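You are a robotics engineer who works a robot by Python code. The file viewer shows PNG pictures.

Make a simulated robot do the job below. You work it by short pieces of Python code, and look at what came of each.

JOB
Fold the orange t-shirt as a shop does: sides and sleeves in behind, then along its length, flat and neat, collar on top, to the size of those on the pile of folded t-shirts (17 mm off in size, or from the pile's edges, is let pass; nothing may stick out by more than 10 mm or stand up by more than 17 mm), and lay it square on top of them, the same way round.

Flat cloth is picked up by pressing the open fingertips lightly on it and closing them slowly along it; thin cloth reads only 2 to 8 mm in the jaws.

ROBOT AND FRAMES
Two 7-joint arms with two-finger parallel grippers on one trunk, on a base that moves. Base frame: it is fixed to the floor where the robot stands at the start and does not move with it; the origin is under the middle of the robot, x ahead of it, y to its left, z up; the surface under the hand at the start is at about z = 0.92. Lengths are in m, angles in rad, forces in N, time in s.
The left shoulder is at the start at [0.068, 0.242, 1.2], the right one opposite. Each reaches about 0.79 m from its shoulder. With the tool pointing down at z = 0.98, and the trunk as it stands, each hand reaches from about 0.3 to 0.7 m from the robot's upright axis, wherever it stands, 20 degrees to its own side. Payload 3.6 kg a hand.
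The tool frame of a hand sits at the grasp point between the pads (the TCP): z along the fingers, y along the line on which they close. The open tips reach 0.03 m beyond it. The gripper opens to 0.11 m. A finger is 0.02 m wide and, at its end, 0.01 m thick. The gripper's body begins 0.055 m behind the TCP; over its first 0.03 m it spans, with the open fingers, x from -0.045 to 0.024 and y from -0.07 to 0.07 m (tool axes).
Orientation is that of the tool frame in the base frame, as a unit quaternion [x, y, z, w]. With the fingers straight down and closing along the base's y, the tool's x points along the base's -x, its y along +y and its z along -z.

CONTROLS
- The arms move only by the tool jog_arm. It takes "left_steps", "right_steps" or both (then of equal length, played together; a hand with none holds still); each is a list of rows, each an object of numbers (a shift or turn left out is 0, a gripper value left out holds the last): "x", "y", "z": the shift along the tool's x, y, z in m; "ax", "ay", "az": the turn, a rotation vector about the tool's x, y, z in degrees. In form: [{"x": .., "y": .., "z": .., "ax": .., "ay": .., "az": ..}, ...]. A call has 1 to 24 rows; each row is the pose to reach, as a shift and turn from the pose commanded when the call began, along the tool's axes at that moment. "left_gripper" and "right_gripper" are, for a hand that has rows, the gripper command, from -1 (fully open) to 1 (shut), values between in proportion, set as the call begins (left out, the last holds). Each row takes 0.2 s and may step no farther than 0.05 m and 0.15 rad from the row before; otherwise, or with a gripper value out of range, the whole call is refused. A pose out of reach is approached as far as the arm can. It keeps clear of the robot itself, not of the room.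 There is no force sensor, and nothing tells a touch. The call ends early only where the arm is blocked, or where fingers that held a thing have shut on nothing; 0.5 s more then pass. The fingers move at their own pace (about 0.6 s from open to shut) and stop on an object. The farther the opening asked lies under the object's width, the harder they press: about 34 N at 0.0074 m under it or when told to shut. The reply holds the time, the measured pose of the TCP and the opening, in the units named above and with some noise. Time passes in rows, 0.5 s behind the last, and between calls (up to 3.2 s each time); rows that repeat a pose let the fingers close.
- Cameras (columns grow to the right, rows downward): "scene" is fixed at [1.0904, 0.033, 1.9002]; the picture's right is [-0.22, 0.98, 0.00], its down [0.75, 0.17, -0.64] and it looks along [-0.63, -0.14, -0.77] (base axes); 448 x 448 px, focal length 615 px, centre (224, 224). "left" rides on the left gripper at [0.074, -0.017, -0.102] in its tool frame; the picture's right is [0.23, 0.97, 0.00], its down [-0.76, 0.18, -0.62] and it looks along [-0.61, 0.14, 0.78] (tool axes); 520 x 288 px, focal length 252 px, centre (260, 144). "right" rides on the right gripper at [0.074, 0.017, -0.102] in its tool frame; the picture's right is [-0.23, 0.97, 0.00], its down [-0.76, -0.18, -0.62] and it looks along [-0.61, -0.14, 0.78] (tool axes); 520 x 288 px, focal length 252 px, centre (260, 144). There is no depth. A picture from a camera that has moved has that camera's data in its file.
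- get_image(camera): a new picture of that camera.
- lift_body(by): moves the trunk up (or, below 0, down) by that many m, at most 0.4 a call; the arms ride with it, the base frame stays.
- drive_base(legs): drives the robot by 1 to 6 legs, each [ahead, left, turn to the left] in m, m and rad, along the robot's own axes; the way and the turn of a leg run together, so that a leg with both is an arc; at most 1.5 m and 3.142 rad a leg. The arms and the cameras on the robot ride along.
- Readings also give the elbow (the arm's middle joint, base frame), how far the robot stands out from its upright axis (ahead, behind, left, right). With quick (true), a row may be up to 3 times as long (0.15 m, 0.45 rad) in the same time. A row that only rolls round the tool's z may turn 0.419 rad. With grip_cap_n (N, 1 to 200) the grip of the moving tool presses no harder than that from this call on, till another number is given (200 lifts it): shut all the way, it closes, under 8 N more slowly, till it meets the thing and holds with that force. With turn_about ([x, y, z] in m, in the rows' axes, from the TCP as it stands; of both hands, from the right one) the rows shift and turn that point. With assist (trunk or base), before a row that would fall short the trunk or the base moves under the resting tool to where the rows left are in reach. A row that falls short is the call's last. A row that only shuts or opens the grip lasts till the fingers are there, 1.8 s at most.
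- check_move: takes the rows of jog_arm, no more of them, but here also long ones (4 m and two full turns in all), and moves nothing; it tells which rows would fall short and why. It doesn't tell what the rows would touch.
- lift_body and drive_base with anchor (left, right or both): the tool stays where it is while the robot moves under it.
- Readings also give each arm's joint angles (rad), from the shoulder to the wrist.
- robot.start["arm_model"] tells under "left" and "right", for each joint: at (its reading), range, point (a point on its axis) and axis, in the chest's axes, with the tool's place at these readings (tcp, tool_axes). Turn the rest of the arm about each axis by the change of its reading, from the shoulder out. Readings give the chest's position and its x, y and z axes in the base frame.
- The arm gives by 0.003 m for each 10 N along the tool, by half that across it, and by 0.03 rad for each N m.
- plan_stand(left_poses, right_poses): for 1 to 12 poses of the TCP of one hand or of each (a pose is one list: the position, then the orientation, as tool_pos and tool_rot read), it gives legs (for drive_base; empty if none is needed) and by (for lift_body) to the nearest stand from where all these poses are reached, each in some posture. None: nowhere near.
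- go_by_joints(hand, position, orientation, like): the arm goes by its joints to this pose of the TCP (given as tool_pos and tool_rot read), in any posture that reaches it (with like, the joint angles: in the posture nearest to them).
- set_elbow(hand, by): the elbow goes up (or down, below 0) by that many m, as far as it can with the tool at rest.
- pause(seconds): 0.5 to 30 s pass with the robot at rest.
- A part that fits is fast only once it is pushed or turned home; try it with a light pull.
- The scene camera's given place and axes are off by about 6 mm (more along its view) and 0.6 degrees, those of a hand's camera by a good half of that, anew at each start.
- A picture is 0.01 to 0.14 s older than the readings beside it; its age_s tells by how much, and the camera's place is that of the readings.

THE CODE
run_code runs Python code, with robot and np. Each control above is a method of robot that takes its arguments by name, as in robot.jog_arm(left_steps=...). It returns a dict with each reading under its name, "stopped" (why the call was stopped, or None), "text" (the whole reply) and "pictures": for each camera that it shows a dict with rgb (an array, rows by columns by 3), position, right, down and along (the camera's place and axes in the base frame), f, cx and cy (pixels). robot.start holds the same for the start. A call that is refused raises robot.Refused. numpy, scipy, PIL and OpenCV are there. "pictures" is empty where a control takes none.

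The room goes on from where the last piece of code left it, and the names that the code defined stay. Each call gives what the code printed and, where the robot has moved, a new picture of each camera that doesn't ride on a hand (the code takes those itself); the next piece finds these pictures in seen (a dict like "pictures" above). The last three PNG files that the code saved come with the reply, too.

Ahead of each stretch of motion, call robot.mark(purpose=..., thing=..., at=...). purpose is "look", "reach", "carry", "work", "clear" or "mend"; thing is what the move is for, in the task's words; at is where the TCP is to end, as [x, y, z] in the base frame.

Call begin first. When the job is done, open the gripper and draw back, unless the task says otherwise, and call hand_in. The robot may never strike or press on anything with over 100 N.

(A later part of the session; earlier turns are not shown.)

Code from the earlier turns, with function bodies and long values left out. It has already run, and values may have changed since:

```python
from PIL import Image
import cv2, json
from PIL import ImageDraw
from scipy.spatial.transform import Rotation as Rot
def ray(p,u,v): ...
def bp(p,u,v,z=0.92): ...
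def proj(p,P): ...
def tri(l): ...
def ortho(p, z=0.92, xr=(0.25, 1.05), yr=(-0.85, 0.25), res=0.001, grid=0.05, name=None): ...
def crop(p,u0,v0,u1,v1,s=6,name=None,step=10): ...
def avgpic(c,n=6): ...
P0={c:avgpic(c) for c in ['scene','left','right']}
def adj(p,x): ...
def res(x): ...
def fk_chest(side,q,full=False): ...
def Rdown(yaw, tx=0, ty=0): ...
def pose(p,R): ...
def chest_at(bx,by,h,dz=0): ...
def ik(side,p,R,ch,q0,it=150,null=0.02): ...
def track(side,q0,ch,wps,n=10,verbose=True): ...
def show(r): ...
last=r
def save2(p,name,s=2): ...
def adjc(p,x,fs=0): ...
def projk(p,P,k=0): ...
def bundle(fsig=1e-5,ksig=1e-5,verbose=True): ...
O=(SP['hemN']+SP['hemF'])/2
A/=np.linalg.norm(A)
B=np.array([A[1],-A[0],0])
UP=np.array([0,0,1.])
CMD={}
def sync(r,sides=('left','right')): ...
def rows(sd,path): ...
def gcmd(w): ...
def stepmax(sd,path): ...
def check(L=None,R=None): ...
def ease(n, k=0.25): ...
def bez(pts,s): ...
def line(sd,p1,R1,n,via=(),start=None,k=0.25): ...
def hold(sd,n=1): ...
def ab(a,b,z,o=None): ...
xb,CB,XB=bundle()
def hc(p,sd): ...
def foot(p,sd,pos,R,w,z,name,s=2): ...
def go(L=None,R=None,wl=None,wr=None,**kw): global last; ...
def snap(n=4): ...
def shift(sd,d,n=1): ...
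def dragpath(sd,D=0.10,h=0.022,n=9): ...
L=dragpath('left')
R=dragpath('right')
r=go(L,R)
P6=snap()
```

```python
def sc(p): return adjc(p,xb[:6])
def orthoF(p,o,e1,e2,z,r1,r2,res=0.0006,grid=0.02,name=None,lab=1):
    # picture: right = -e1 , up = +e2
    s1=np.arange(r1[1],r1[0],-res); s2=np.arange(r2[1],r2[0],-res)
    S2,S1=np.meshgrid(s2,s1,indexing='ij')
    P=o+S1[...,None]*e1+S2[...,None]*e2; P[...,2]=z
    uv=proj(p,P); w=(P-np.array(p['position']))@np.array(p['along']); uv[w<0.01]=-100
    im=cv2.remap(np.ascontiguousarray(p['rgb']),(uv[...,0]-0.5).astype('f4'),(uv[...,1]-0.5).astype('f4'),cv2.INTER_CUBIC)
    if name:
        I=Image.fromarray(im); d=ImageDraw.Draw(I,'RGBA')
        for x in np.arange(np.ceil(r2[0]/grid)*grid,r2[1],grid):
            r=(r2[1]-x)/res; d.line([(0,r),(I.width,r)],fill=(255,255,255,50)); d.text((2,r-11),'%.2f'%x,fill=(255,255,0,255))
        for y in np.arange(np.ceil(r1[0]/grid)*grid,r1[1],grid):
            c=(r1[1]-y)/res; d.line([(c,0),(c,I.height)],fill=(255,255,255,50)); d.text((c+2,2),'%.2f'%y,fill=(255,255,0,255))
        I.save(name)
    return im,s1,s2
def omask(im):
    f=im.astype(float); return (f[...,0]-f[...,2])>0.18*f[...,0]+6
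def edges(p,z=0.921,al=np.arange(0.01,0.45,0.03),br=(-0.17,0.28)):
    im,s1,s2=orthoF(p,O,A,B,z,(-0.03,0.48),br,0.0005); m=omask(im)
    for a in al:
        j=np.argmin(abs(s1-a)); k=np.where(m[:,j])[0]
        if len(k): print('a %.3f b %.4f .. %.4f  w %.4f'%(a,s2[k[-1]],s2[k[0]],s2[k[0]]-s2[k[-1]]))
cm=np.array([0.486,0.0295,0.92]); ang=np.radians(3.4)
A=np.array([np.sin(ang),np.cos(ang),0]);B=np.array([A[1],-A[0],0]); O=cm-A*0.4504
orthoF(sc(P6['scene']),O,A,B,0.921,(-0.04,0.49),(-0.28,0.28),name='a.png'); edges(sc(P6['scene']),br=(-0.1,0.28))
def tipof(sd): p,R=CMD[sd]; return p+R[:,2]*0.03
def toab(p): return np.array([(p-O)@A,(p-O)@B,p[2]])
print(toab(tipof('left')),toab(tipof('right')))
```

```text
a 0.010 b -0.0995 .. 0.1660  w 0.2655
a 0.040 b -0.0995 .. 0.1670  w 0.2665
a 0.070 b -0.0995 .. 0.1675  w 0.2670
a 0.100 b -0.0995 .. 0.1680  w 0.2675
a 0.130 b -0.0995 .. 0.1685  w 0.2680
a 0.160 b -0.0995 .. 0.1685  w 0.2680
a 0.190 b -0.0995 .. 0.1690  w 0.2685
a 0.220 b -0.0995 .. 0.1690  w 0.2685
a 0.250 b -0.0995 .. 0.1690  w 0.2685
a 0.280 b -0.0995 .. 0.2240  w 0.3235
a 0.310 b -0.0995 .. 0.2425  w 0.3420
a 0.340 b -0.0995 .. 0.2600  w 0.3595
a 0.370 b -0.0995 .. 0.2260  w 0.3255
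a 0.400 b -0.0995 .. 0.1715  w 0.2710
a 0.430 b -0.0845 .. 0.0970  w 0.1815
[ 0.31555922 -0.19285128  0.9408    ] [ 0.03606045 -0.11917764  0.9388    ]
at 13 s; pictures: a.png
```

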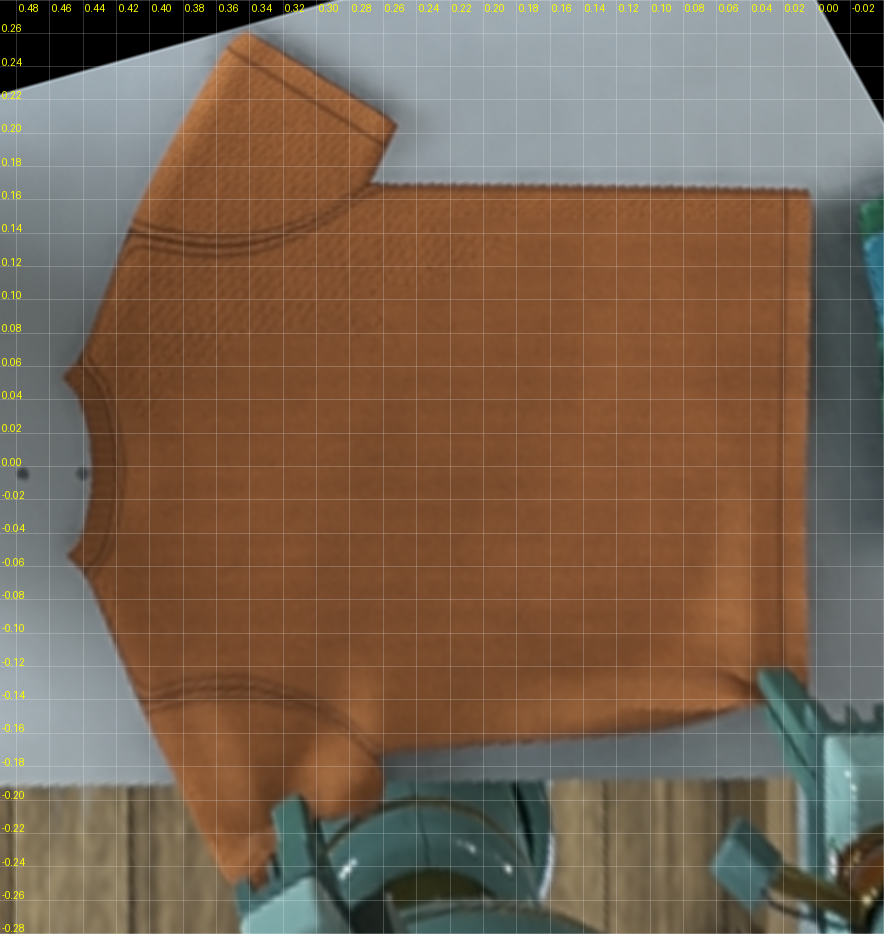

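```python
def foldpath(sd,bf,gam,H,zend,tilt,n,sgn,zstart=None,xs=1):
    # sgn=+1: flap travels toward +B. gam: cuff angle (deg)
    t0=toab(tipof(sd)); Lh=abs(t0[1]-bf); out=[]
    for s in ease(n,0.25):
        ph=np.pi*s; u=-np.cos(ph)
        prof=0.5*np.sin(ph)+0.5*np.sin(ph)**2
        z=t0[2]+(zend-t0[2])*(u+1)/2+H*prof
        tip=ab(t0[0],bf+sgn*Lh*u,z)
        g=np.radians(gam)
        x=np.cos(g)*A+np.sin(g)*(sgn*u*B+0.6*np.sin(ph)*UP); x=xs*x/np.linalg.norm(x)
        zz=-UP+x*(x@UP); zz/=np.linalg.norm(zz)
        R=np.array([x,np.cross(zz,x),zz]).T@Rot.from_rotvec([xs*sgn*np.radians(tilt)*(s**1.3),0,0]).as_matrix()
        out.append((tip-R[:,2]*0.03,R))
    return out
L=foldpath('left',-0.094,32.4,0.072,0.937,30,18,+1); R=foldpath('right',-0.094,0,0.018,0.937,45,18,+1)
for (p,Rm),(q,Rn) in list(zip(L,R))[::2]+[(L[-1],R[-1])]: print(toab(p+Rm[:,2]*0.03).round(3),Rm[:,2].round(2),toab(q+Rn[:,2]*0.03).round(3),Rn[:,2].round(2))
check(L,R)
```

```text
[ 0.316 -0.193  0.942] [-0.    0.01 -1.  ] [ 0.036 -0.119  0.939] [-0.  0. -1.]
[ 0.316 -0.19   0.951] [-0.05  0.06 -1.  ] [ 0.036 -0.118  0.941] [-0.03  0.   -1.  ]
[ 0.316 -0.173  0.975] [-0.14  0.16 -0.98] [ 0.036 -0.114  0.947] [-0.1   0.01 -1.  ]
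[ 0.316 -0.138  1.001] [-0.2   0.27 -0.94] [ 0.036 -0.105  0.954] [-0.2   0.01 -0.98]
[ 0.316 -0.094  1.011] [-0.19  0.36 -0.91] [ 0.036 -0.094  0.956] [-0.31  0.02 -0.95]
[ 0.316 -0.05   0.999] [-0.18  0.38 -0.91] [ 0.036 -0.083  0.953] [-0.43  0.03 -0.9 ]
[ 0.316 -0.015  0.972] [-0.23  0.35 -0.91] [ 0.036 -0.074  0.946] [-0.55  0.03 -0.83]
[0.316 0.002 0.947] [-0.34  0.32 -0.89] [ 0.036 -0.069  0.94 ] [-0.65  0.04 -0.76]
[0.316 0.005 0.938] [-0.4   0.3  -0.87] [ 0.036 -0.069  0.937] [-0.7   0.04 -0.71]
[0.316 0.005 0.937] [-0.41  0.29 -0.87] [ 0.036 -0.069  0.937] [-0.71  0.04 -0.71]
L step [0.023 0.137]
R step [0.008 0.07 ]
every row is in reach
at 13 s; pictures: scene
```

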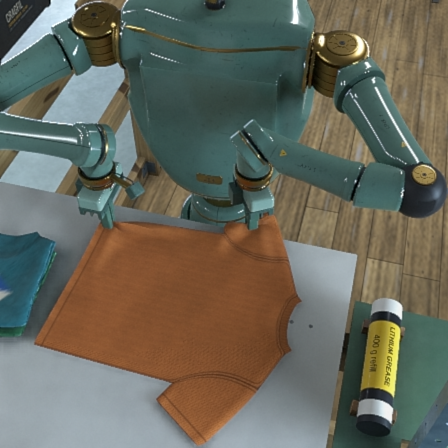

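```python
robot.mark(purpose='work',thing='orange t-shirt, fold near side and sleeve in',at=[float(v) for v in L[-1][0]])
r=go(L,R); show(r)
P7=snap()
orthoF(sc(P7['scene']),O,A,B,0.925,(-0.04,0.49),(-0.2,0.28),name='c.png')
```

```text
t 17.4 | l [0.4942, -0.1151, 0.9641] err(mm) [-0.8 -0.9  1.1] rot [ 0.2 -0.2  0.1] w 0.0035 | r [0.413, -0.3827, 0.9591] err(mm) [-0.9 -1.4  0.9] rot [-0.  -0.1 -0. ] w 0.0035
time_s 17.4
left_tool_pos [0.4942, -0.1151, 0.9641]
left_tool_rot [0.859, 0.441, -0.116, -0.231]
left_gripper_width 0.0035
left_joint angles [1.623, 0.133, -1.684, 1.07, 2.695, -2.485, -0.258]
left_elbow [0.3791, 0.042, 1.1722]
right_tool_pos [0.413, -0.3827, 0.9591]
right_tool_rot [0.673, 0.634, -0.262, -0.278]
right_gripper_width 0.0035
right_joint angles [1.525, 0.548, -1.634, 1.415, -1.943, 2.361, -1.471]
right_elbow [0.3451, -0.5911, 1.149]
robot x, y, heading [0.0003, -0.2114, 0.001]
chest position [0.0489, -0.2122, 1.203]
stopped None
at 17 s; pictures: scene, a.png, b.png, c.png
```

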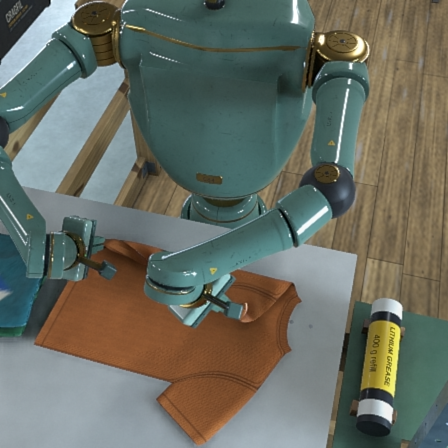

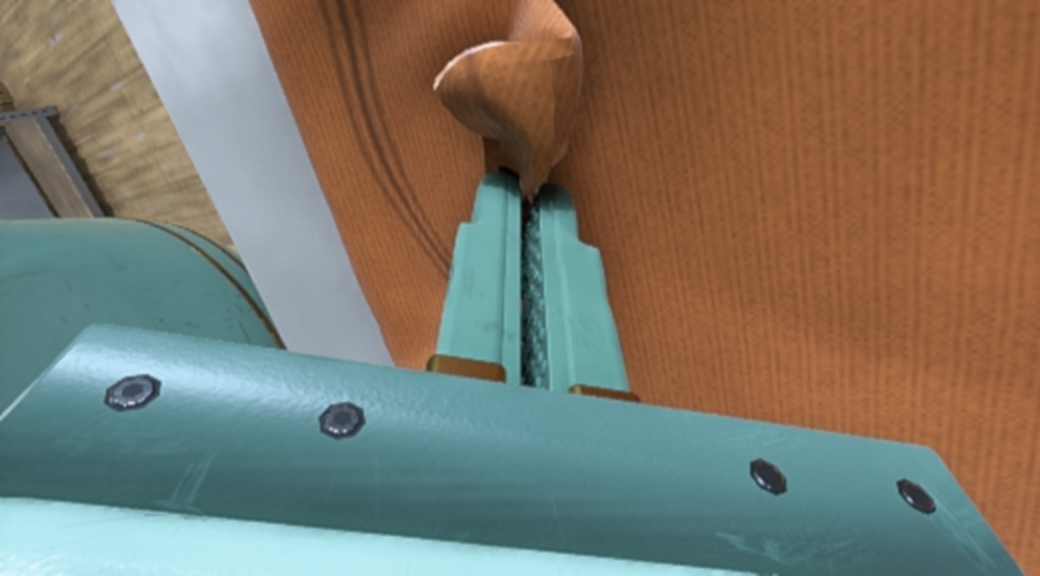

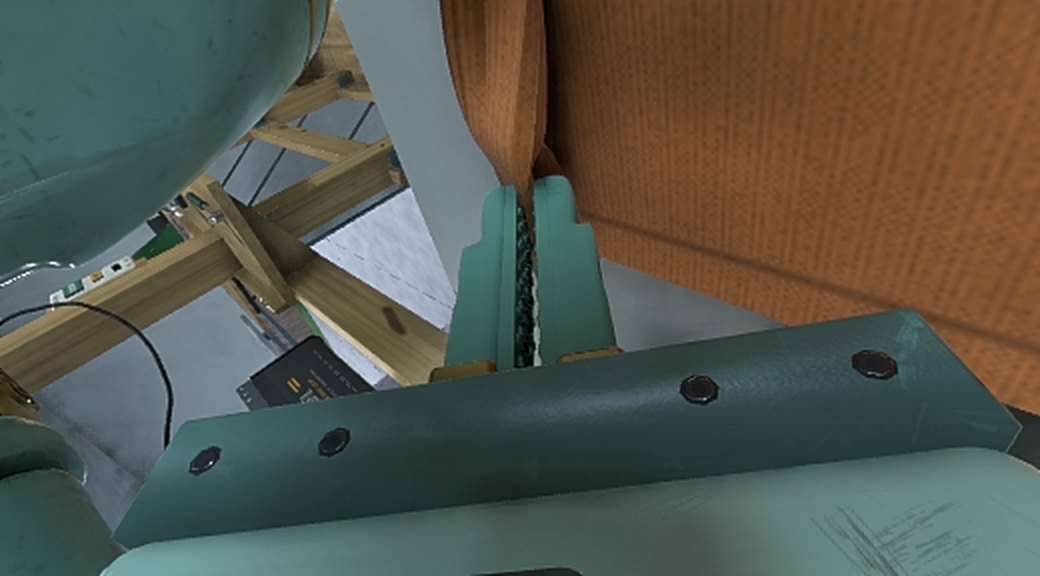

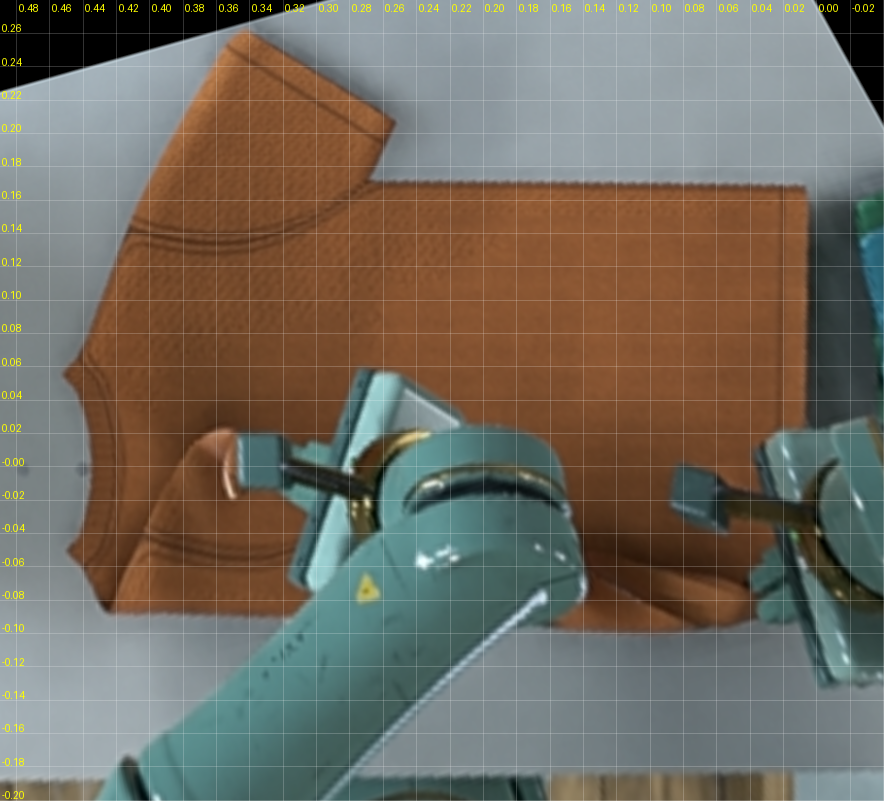

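```python
def offpath(sd,fw,up,n=6,Rend=None):
    p,R=CMD[sd]; d=-R[:,2].copy(); d[2]=0; d/=np.linalg.norm(d)
    return line(sd,p+d*fw+UP*up,R if Rend is None else Rend,n,via=[p+d*fw*0.3+UP*0.008,p+d*fw*0.8+UP*0.012],k=0.35)
L=offpath('left',0.055,0.05,8,Rdown(-124.5,10)); R=offpath('right',0.06,0.05,8,Rdown(-93.4,20))
check(L,R)
robot.mark(purpose='clear',thing='orange t-shirt, near side',at=[float(v) for v in L[-1][0]])
r=go(L,R,wl=0.022,wr=0.022)
P8=snap()
orthoF(sc(P8['scene']),O,A,B,0.925,(-0.04,0.49),(-0.2,0.28),name='c.png')
```

```text
L step [0.015 0.067]
R step [0.016 0.084]
every row is in reach
t 19.4 | l [0.539, -0.1467, 1.0136] err(mm) [-0.6 -0.4  0.6] rot [ 0.1 -0.2 -0.1] w 0.0222 | r [0.4736, -0.3854, 1.0084] err(mm) [-0.2 -0.6  0.2] rot [-0.2 -0.  -0. ] w 0.0215
at 19 s; pictures: scene, a.png, b.png, c.png
```

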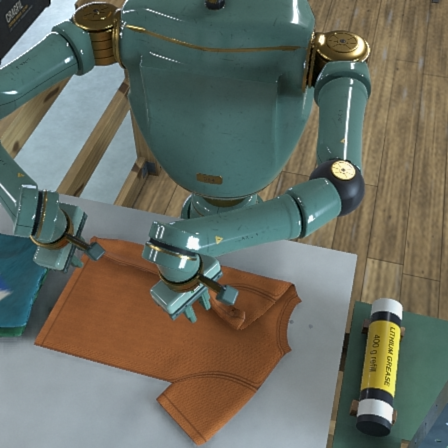

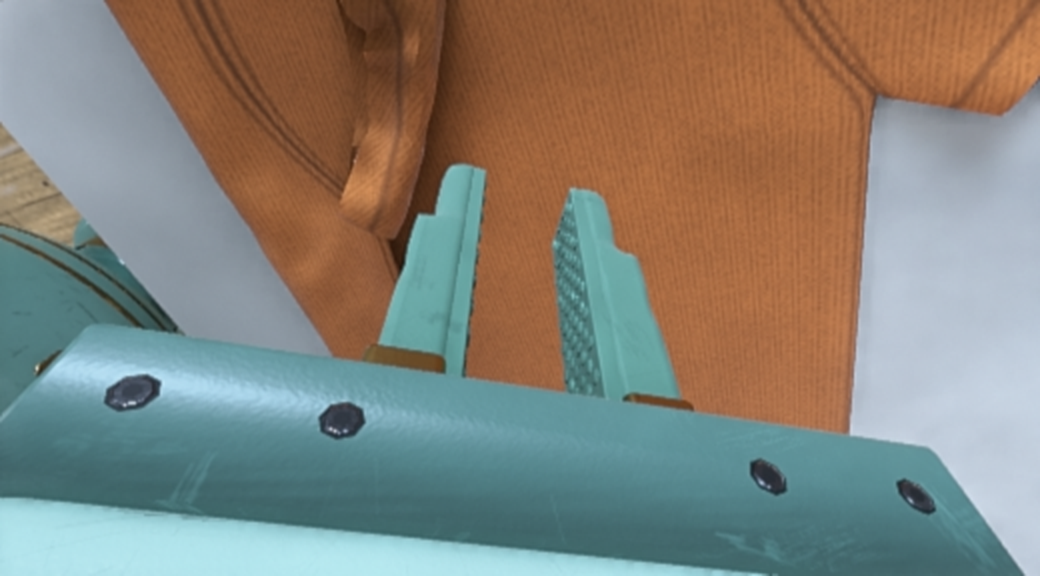

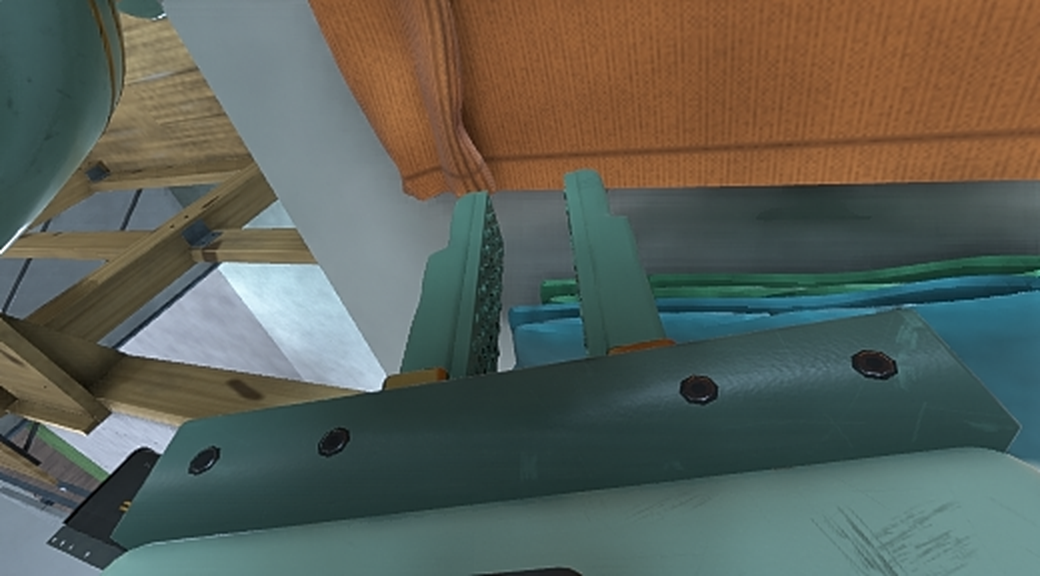

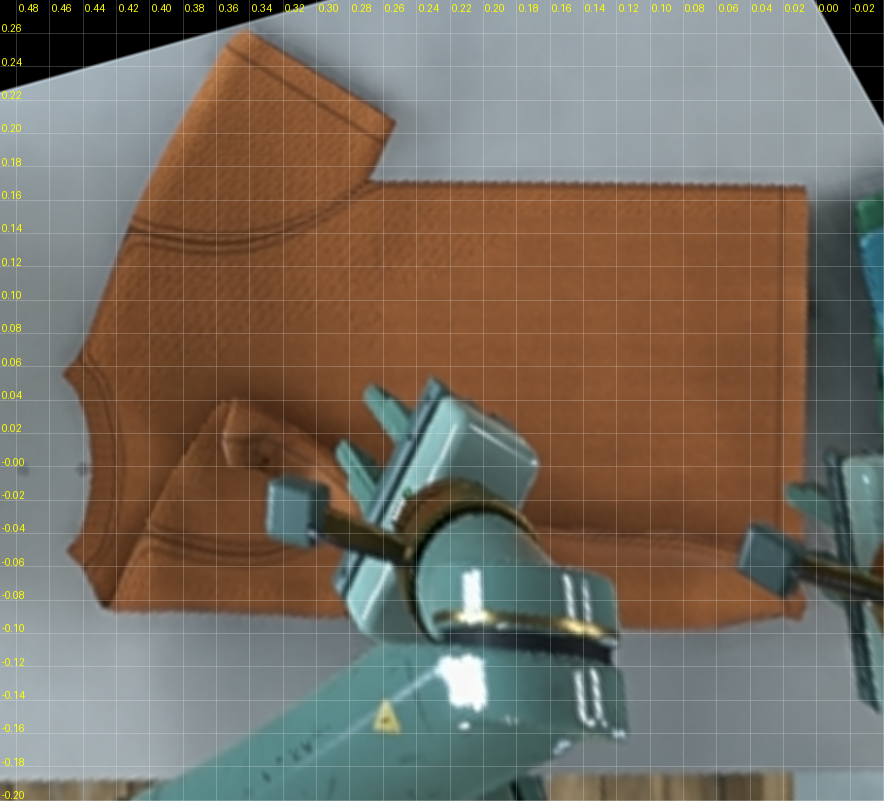

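```python
crop(P8['right'],140,0,280,110,8,'a.png')
crop(P8['left'],100,0,260,160,6,'b.png')
crop(P8['scene'],70,220,310,350,5,'c.png')
```

```text
at 19 s; pictures: a.png, b.png, c.png
```

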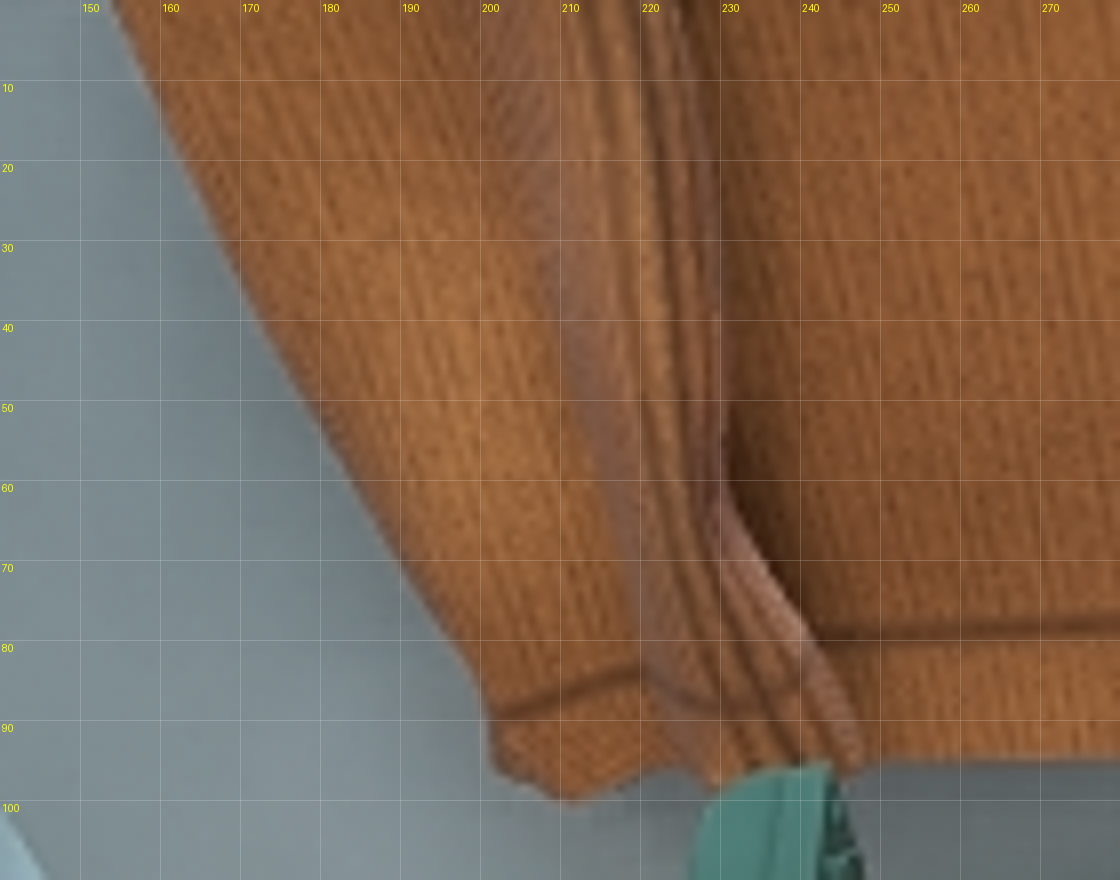

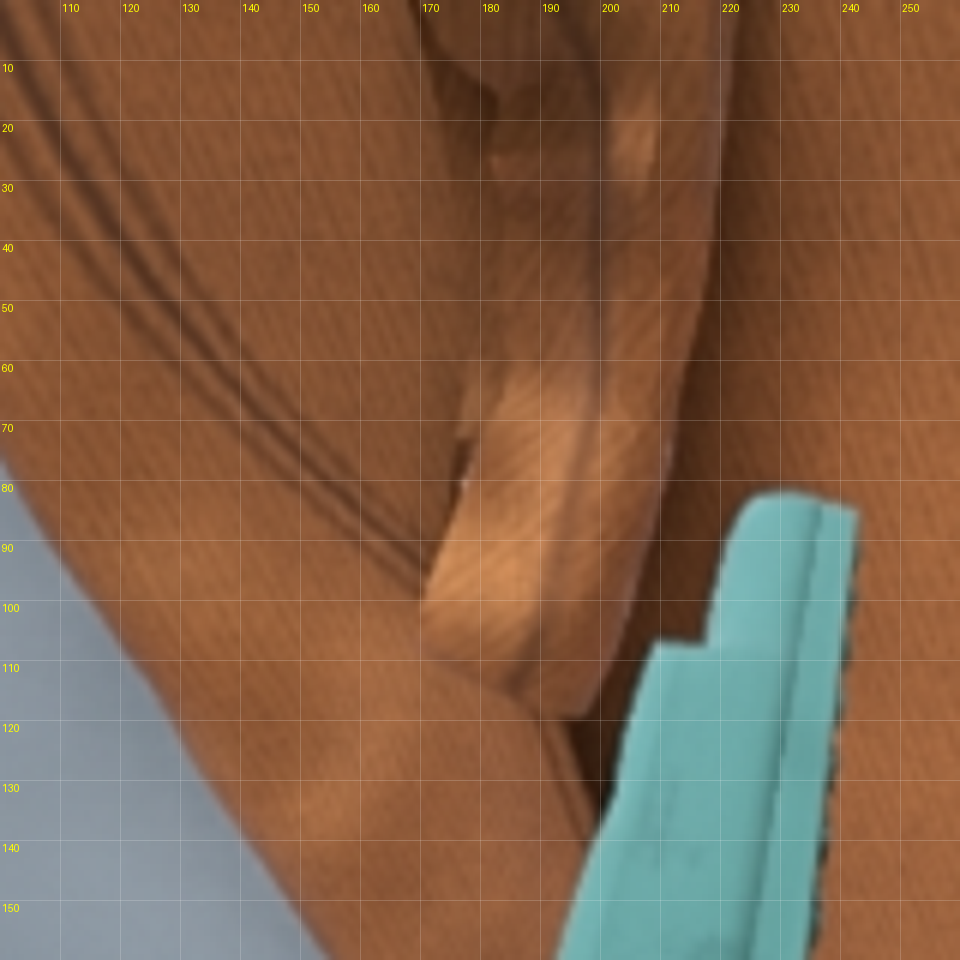

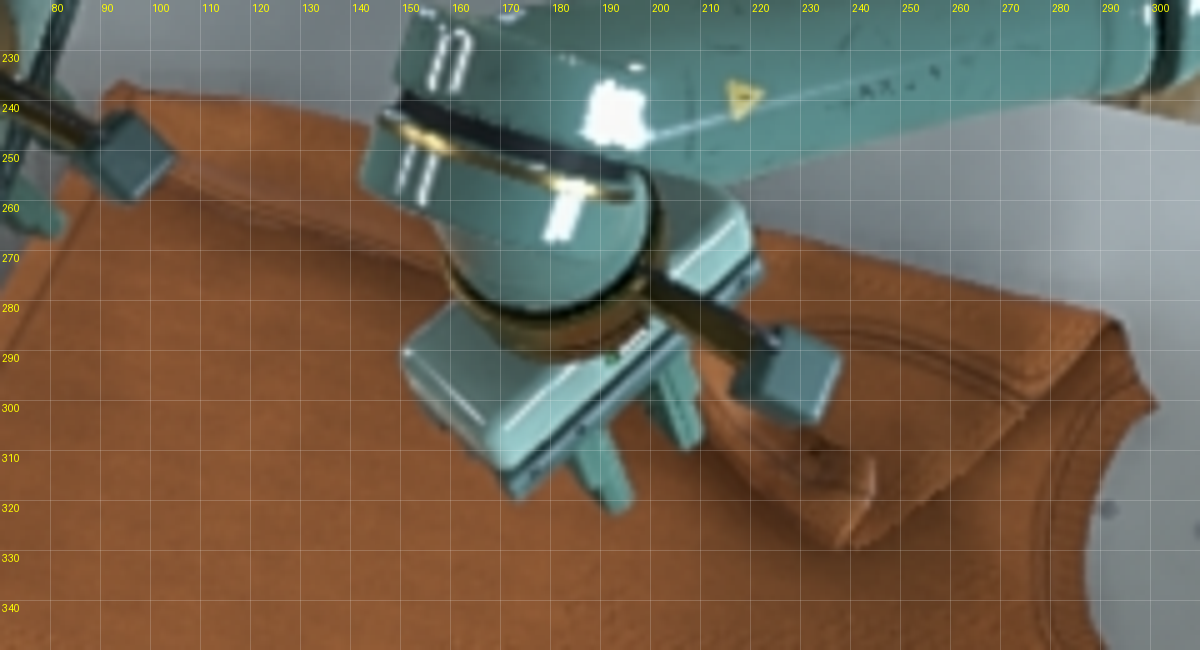

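```python
def planeX(p1,l1,p2,pts2):
    o,d1=ray(p1,*l1[0]); _,d2=ray(p1,*l1[1]); n=np.cross(d1,d2)
    out=[]
    for uv in pts2:
        o2,d=ray(p2,*uv); out.append(o2+d*((o-o2)@n)/(d@n))
    return out
Rc=adj(hc(P8['right'],'right'),xb[26+18:26+24]); Lc=adj(hc(P8['left'],'left'),xb[26+6:26+12]); Sc=sc(P8['scene'])
for X in planeX(Sc,[(112,260.5),(156,273)],Rc,[(221,0),(223,35),(226,60)]): print('seam',toab(X).round(4))
for X in planeX(Sc,[(100,238),(142,245.5)],Rc,[(154,0),(172,40),(190,70)]): print('fold',toab(X).round(4))
for X in planeX(Sc,[(213,305),(229,317)],Lc,[(196,0),(200,40),(198,75)]): print('cuff stitch',toab(X).round(4))
for X in planeX(Sc,[(245,285),(276,299)],Lc,[(105,5),(130,50),(170,97)]): print('arm seam',toab(X).round(4))
orthoF(Lc,O,A,B,0.93,(0.12,0.40),(-0.12,0.1),res=0.0003,name='a.png')
orthoF(Rc,O,A,B,0.93,(-0.04,0.2),(-0.12,0.04),res=0.0003,name='b.png')
orthoF(Sc,O,A,B,0.93,(0.12,0.40),(-0.12,0.1),res=0.0003,name='c.png');
```

```text
seam [ 0.0915 -0.0152  0.9675]
seam [ 0.0511 -0.0709  0.8836]
seam [-0.0198 -0.1531  0.7609]
fold [ 0.0961 -0.0848  0.9378]
fold [ 0.0694 -0.0785  0.9444]
fold [ 0.0344 -0.0954  0.9189]
cuff stitch [ 0.3416 -0.0035  0.8679]
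cuff stitch [0.3138 0.001  0.9022]
cuff stitch [ 0.2798 -0.029   0.8756]
arm seam [ 0.3612 -0.0695  0.8981]
arm seam [ 0.3188 -0.1175  0.8386]
arm seam [-0.4624 -1.7493 -1.4232]
at 19 s; pictures: a.png, b.png, c.png
```

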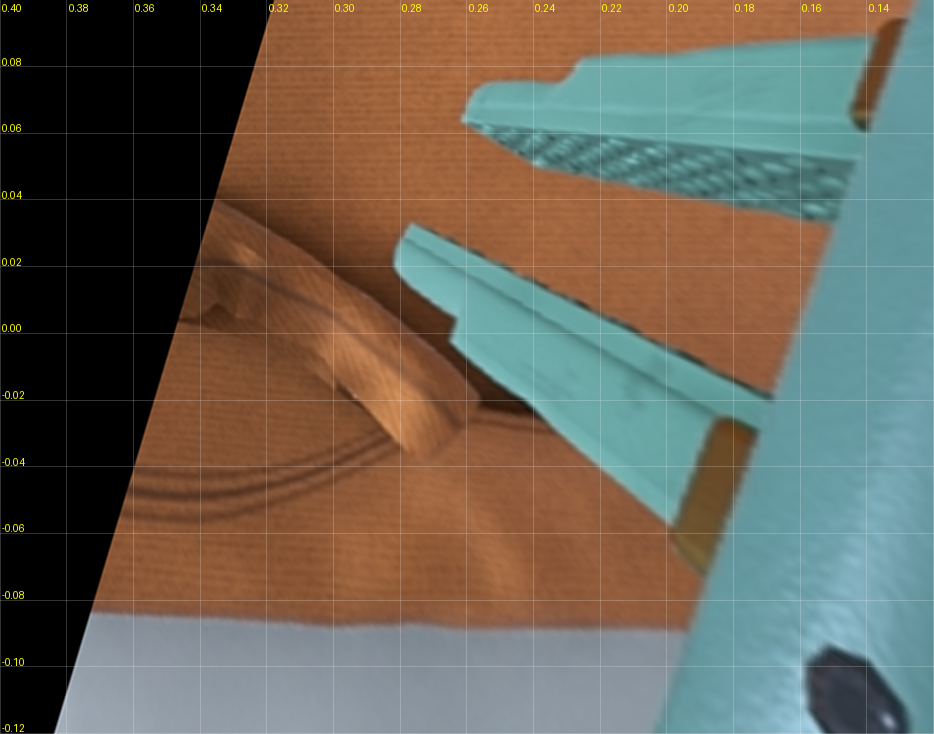

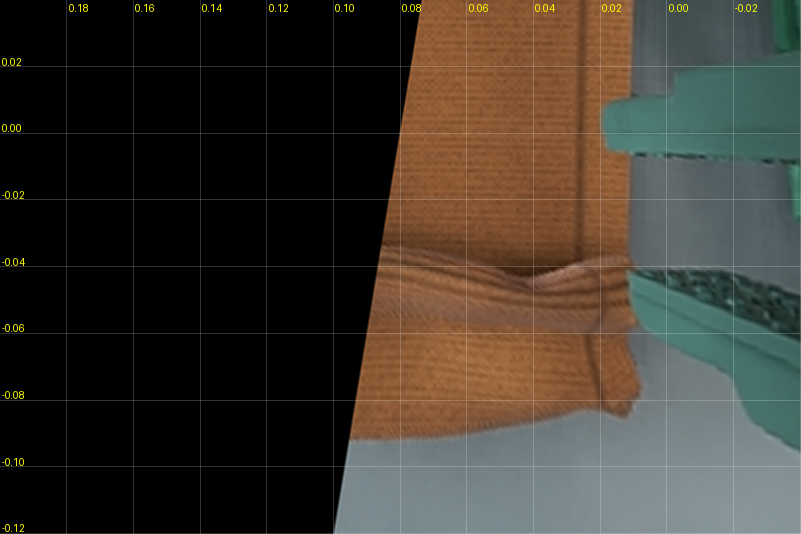

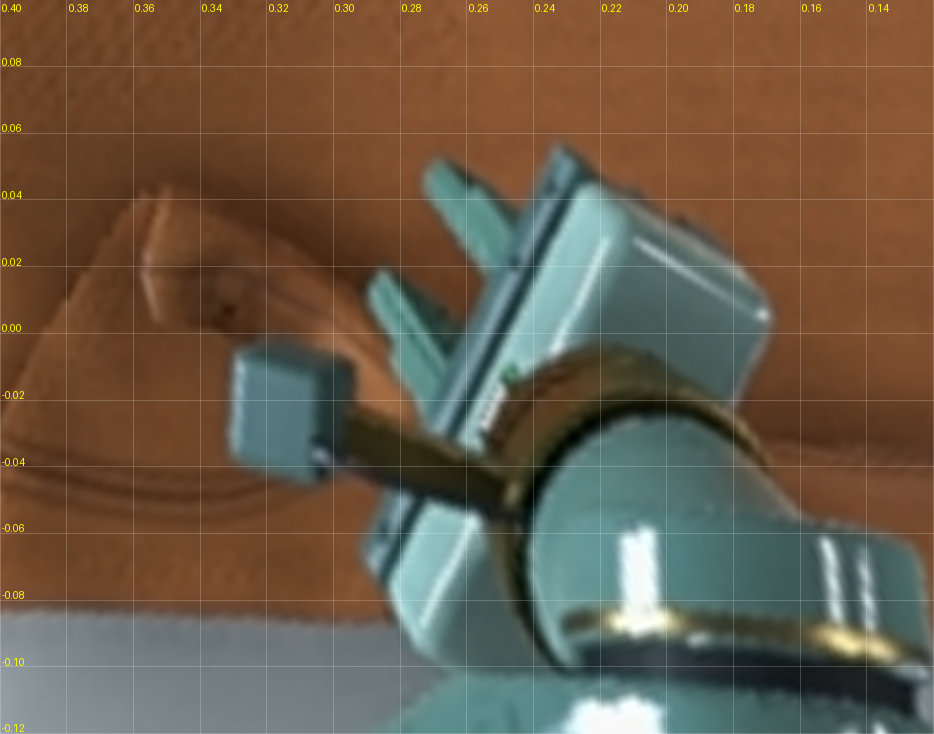

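```python
nS=-0.535*A+0.845*B
sL=ab(0.311,0.005,0.958)-nS*0.043; sR=ab(0.068,-0.072,0.9575)
RL=Rdown(-35.7); RR=Rdown(-3.4)
L=line('left',sL,RL,15,via=[sL+UP*0.06],k=0.2); R=line('right',sR,RR,15,via=[sR+UP*0.06],k=0.2)
t=check(L,R)
if 'every row' in t:
    robot.mark(purpose='mend',thing='orange t-shirt, smooth the turned-back cuff and side edge',at=[float(v) for v in sL])
    r=go(L,R,wl=0.05,wr=0.07)
    P9=snap()
```

```text
L step [0.015 0.13 ]
R step [0.013 0.133]
every row is in reach
t 22.7 | l [0.4469, -0.0856, 0.9583] err(mm) [-0.9 -0.8  0.3] rot [0.1 0.1 0.2] w 0.0503 | r [0.3908, -0.3483, 0.958] err(mm) [-0.6 -0.3  0.5] rot [-0.2 -0.1  0.2] w 0.0702
at 23 s; pictures: scene, a.png, b.png, c.png
```

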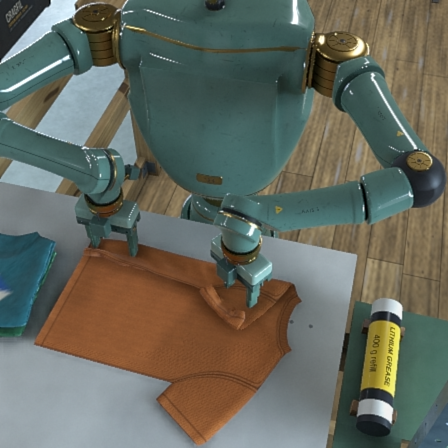

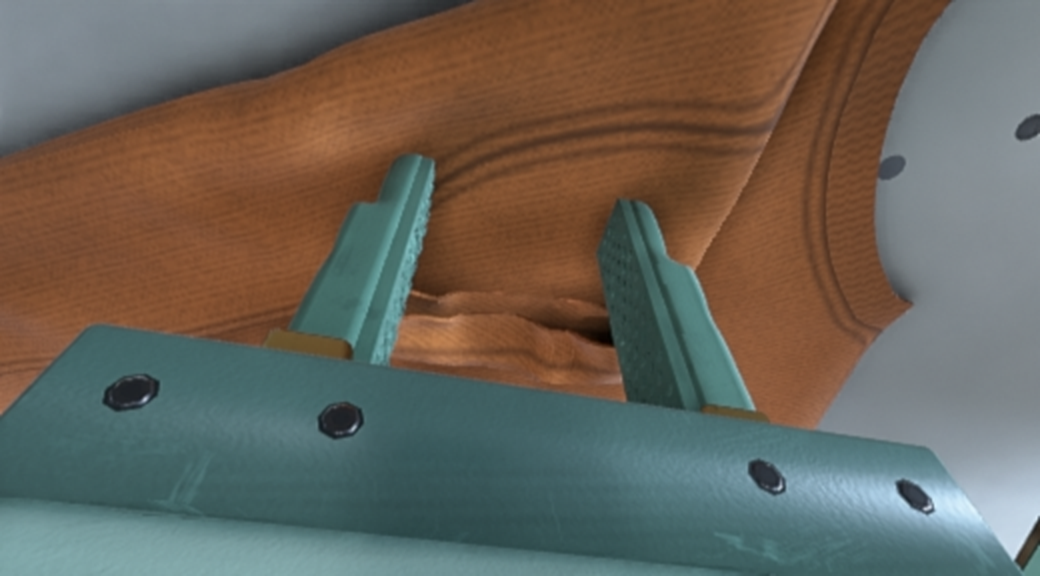

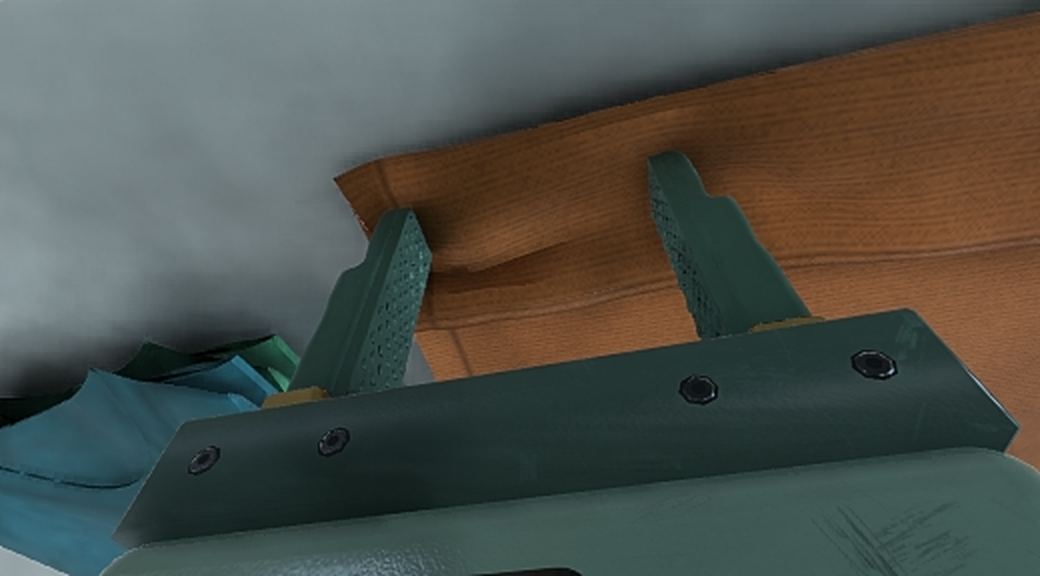

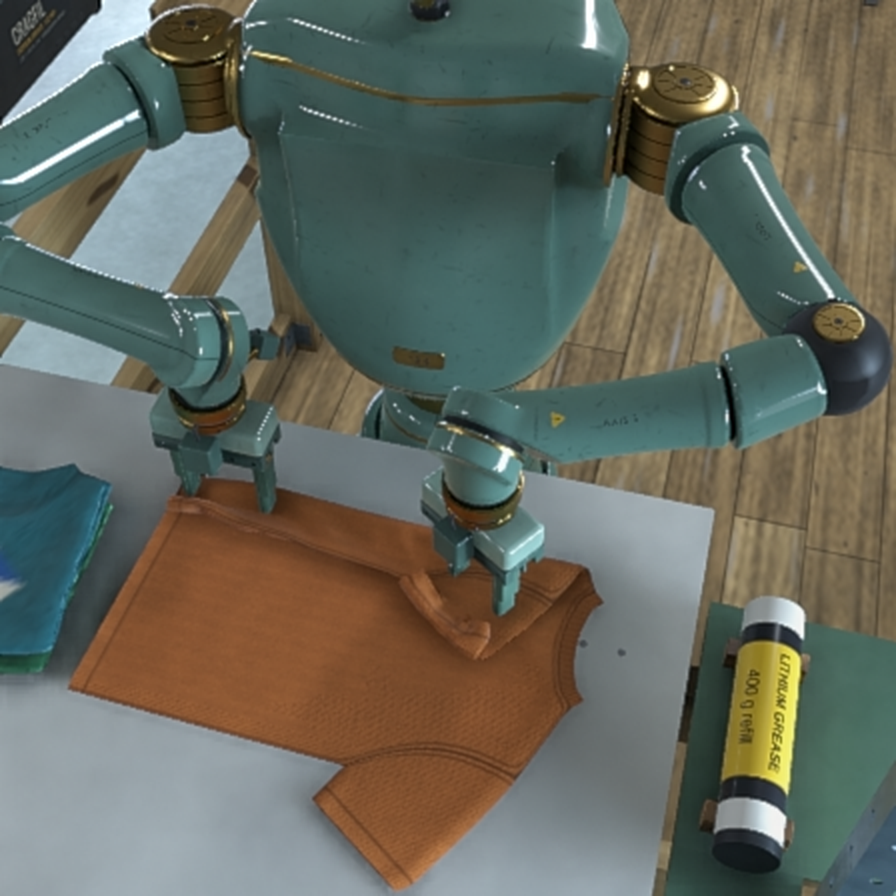

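```python
print(CMD['left'][0],CMD['right'][0],last['time_s'])
L=line('left',sL+nS*0.055,RL,6,k=0.3); R=line('right',sR+B*0.03+UP*0.001,RR,6,k=0.3)
robot.mark(purpose='mend',thing='orange t-shirt, smooth the turned-back cuff and side edge',at=[float(v) for v in sL+nS*0.11])
r=go(L,R)
P10=snap()
orthoF(sc(P10['scene']),O,A,B,0.925,(-0.04,0.49),(-0.2,0.28),name='c.png');
```

```text
[ 0.44781719 -0.08483176  0.958     ] [ 0.39144798 -0.34795685  0.9575    ] 22.7
t 24.3 | l [0.492, -0.1171, 0.9591] err(mm) [-0.5 -0.1  1.1] rot [0.3 0.1 0.1] w 0.0503 | r [0.4208, -0.3506, 0.9588] err(mm) [-0.6 -0.9  0.3] rot [ 0.1  0.2 -0. ] w 0.0702
at 24 s; pictures: scene, a.png, b.png, c.png
```

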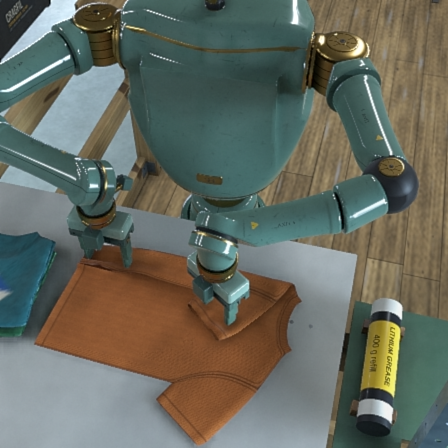

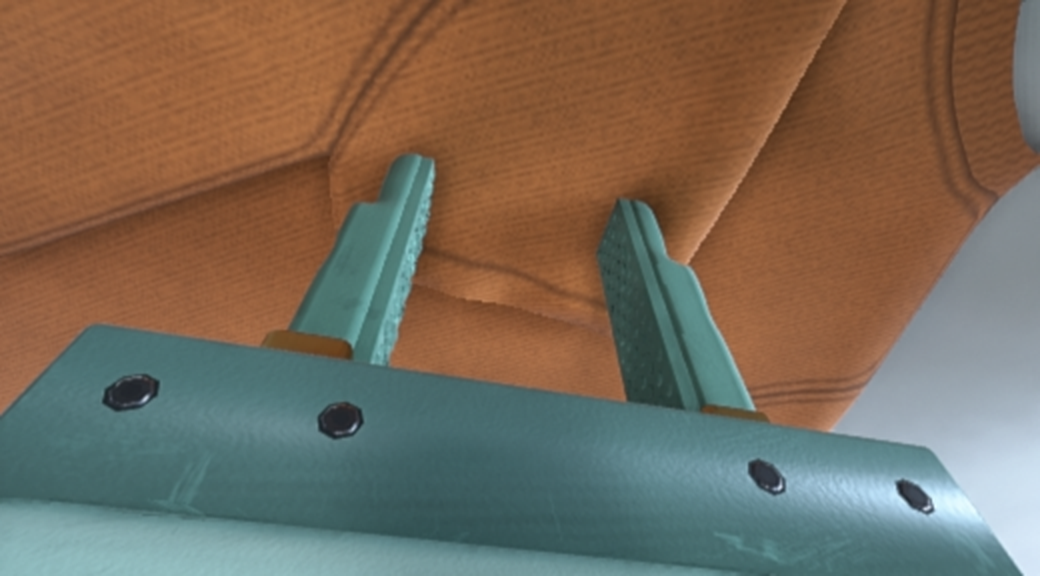

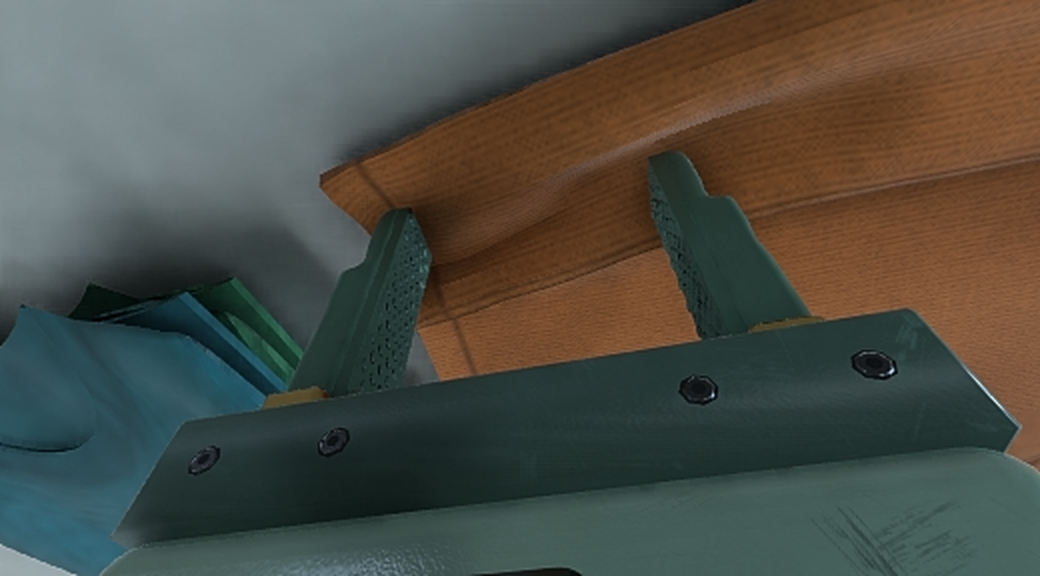

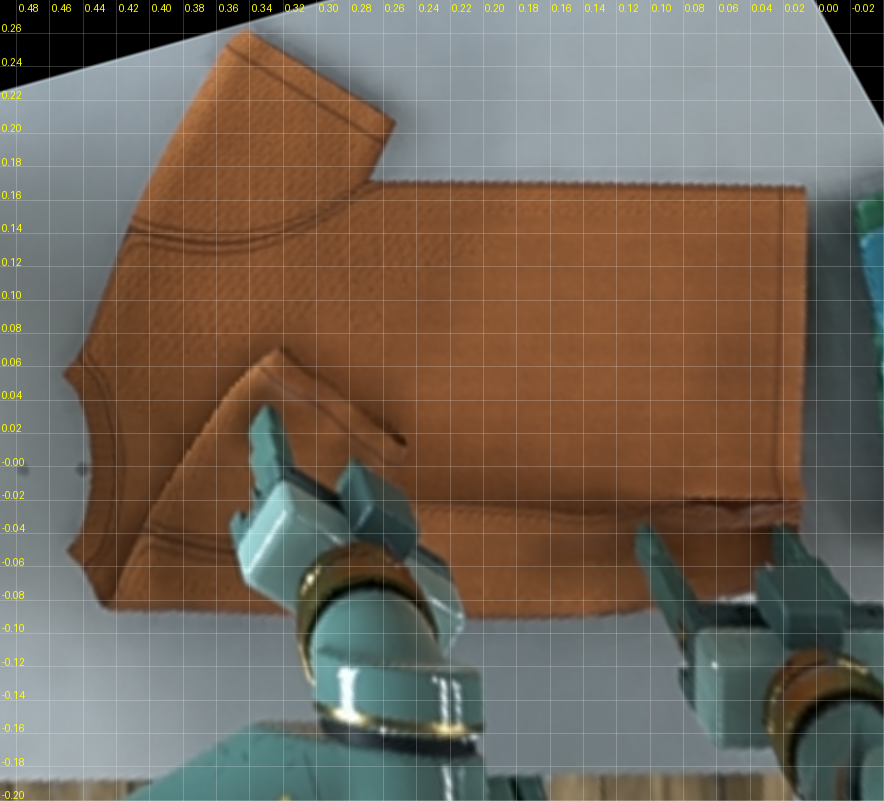

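```python
def HC(P,sd): 
    return adj(hc(P[sd],sd),xb[26+6:26+12] if sd=='left' else xb[26+18:26+24])
orthoF(HC(P10,'right'),O,A,B,0.925,(-0.03,0.25),(-0.12,0.04),res=0.0003,name='a.png')
orthoF(HC(P9,'right'),O,A,B,0.925,(-0.03,0.25),(-0.12,0.04),res=0.0003,name='b.png')
crop(P10['scene'],60,230,200,300,8,'c.png');
```

```text
at 24 s; pictures: a.png, b.png, c.png
```

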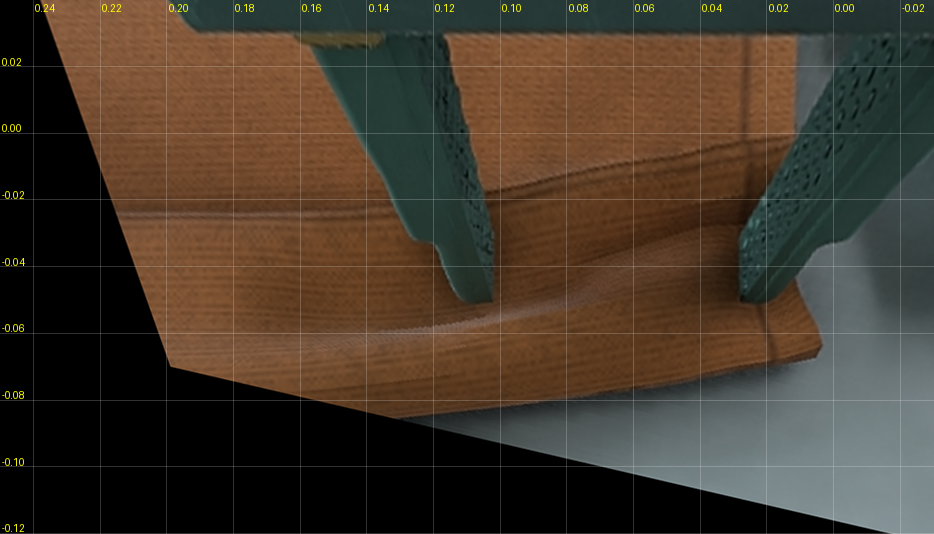

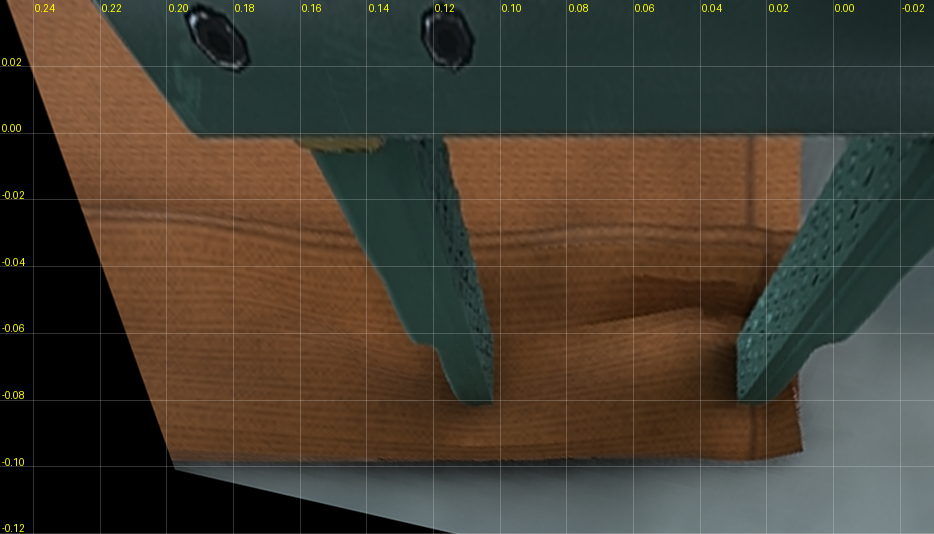

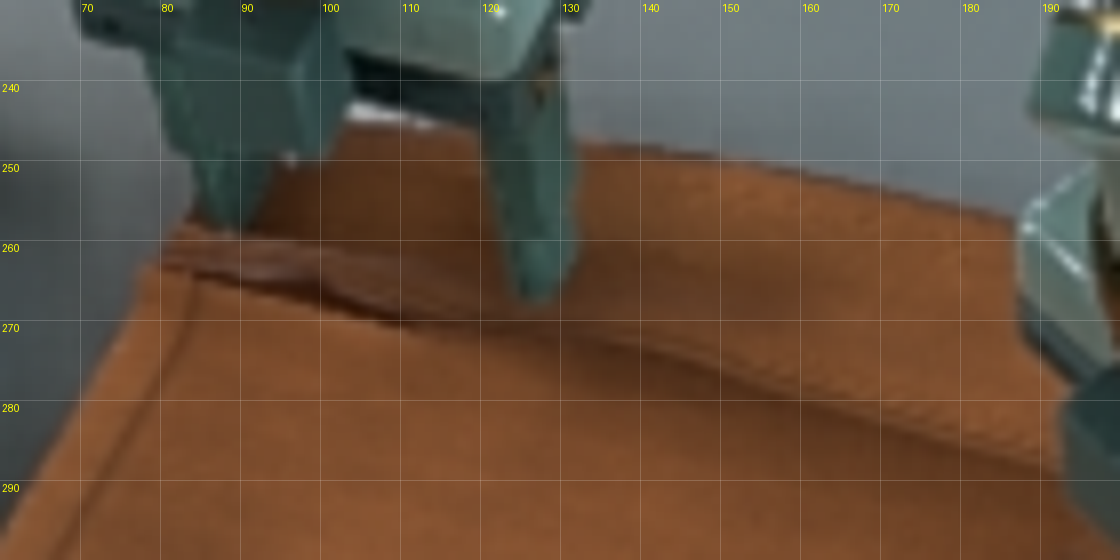

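```python
Sa=sc(P0['scene']); Sb=dict(Sa); Sb['position']=Sa['position']+np.array([-0.0005,0.2113,0])
print('plate',tri([(Sa,303.5,193.5),(Sb,209.5,178.5)]))
pR,_=CMD['right']; pL,_=CMD['left']
R=line('right',pR-B*0.024-UP*0.0005,RR,4,k=0.4); R+=line('right',pR-B*0.01+UP*0.06,Rdown(-33),7,via=[pR-B*0.024+UP*0.04],start=R[-1],k=0.3)
R=[(p,Rm if i<6 else RR@Rot.from_rotvec([0,0,np.radians(29.6)*ease(5,0.25)[i-6]]).as_matrix()) for i,(p,Rm) in enumerate([(p,RR) for p,_ in R])]
L=line('left',pL+UP*0.06+B*0.06,Rdown(-95),11,via=[pL+UP*0.05],k=0.3)
t=check(L,R)
if 'every row' in t:
    robot.mark(purpose='mend',thing='orange t-shirt, slide the flap back to its fold line and lift off',at=[float(v) for v in R[-1][0]])
    r=go(L,R)
    P11=snap()
    orthoF(sc(P11['scene']),O,A,B,0.925,(-0.04,0.49),(-0.2,0.28),name='c.png');
```

```text
plate (array([ 0.15182793, -0.00143672,  0.91851488]), [array([ 0.1, -0.3]), array([-0. ,  0.3])])
L step [0.013 0.134]
R step [0.014 0.138]
every row is in reach
t 27.0 | l [0.5521, -0.1213, 1.018] err(mm) [-0.3 -0.8  0. ] rot [ 0.   0.2 -0.1] w 0.0503 | r [0.4106, -0.3503, 1.0187] err(mm) [-0.8 -1.2  0.2] rot [0.1 0.1 0.2] w 0.0702
at 27 s; pictures: scene, a.png, b.png, c.png
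```

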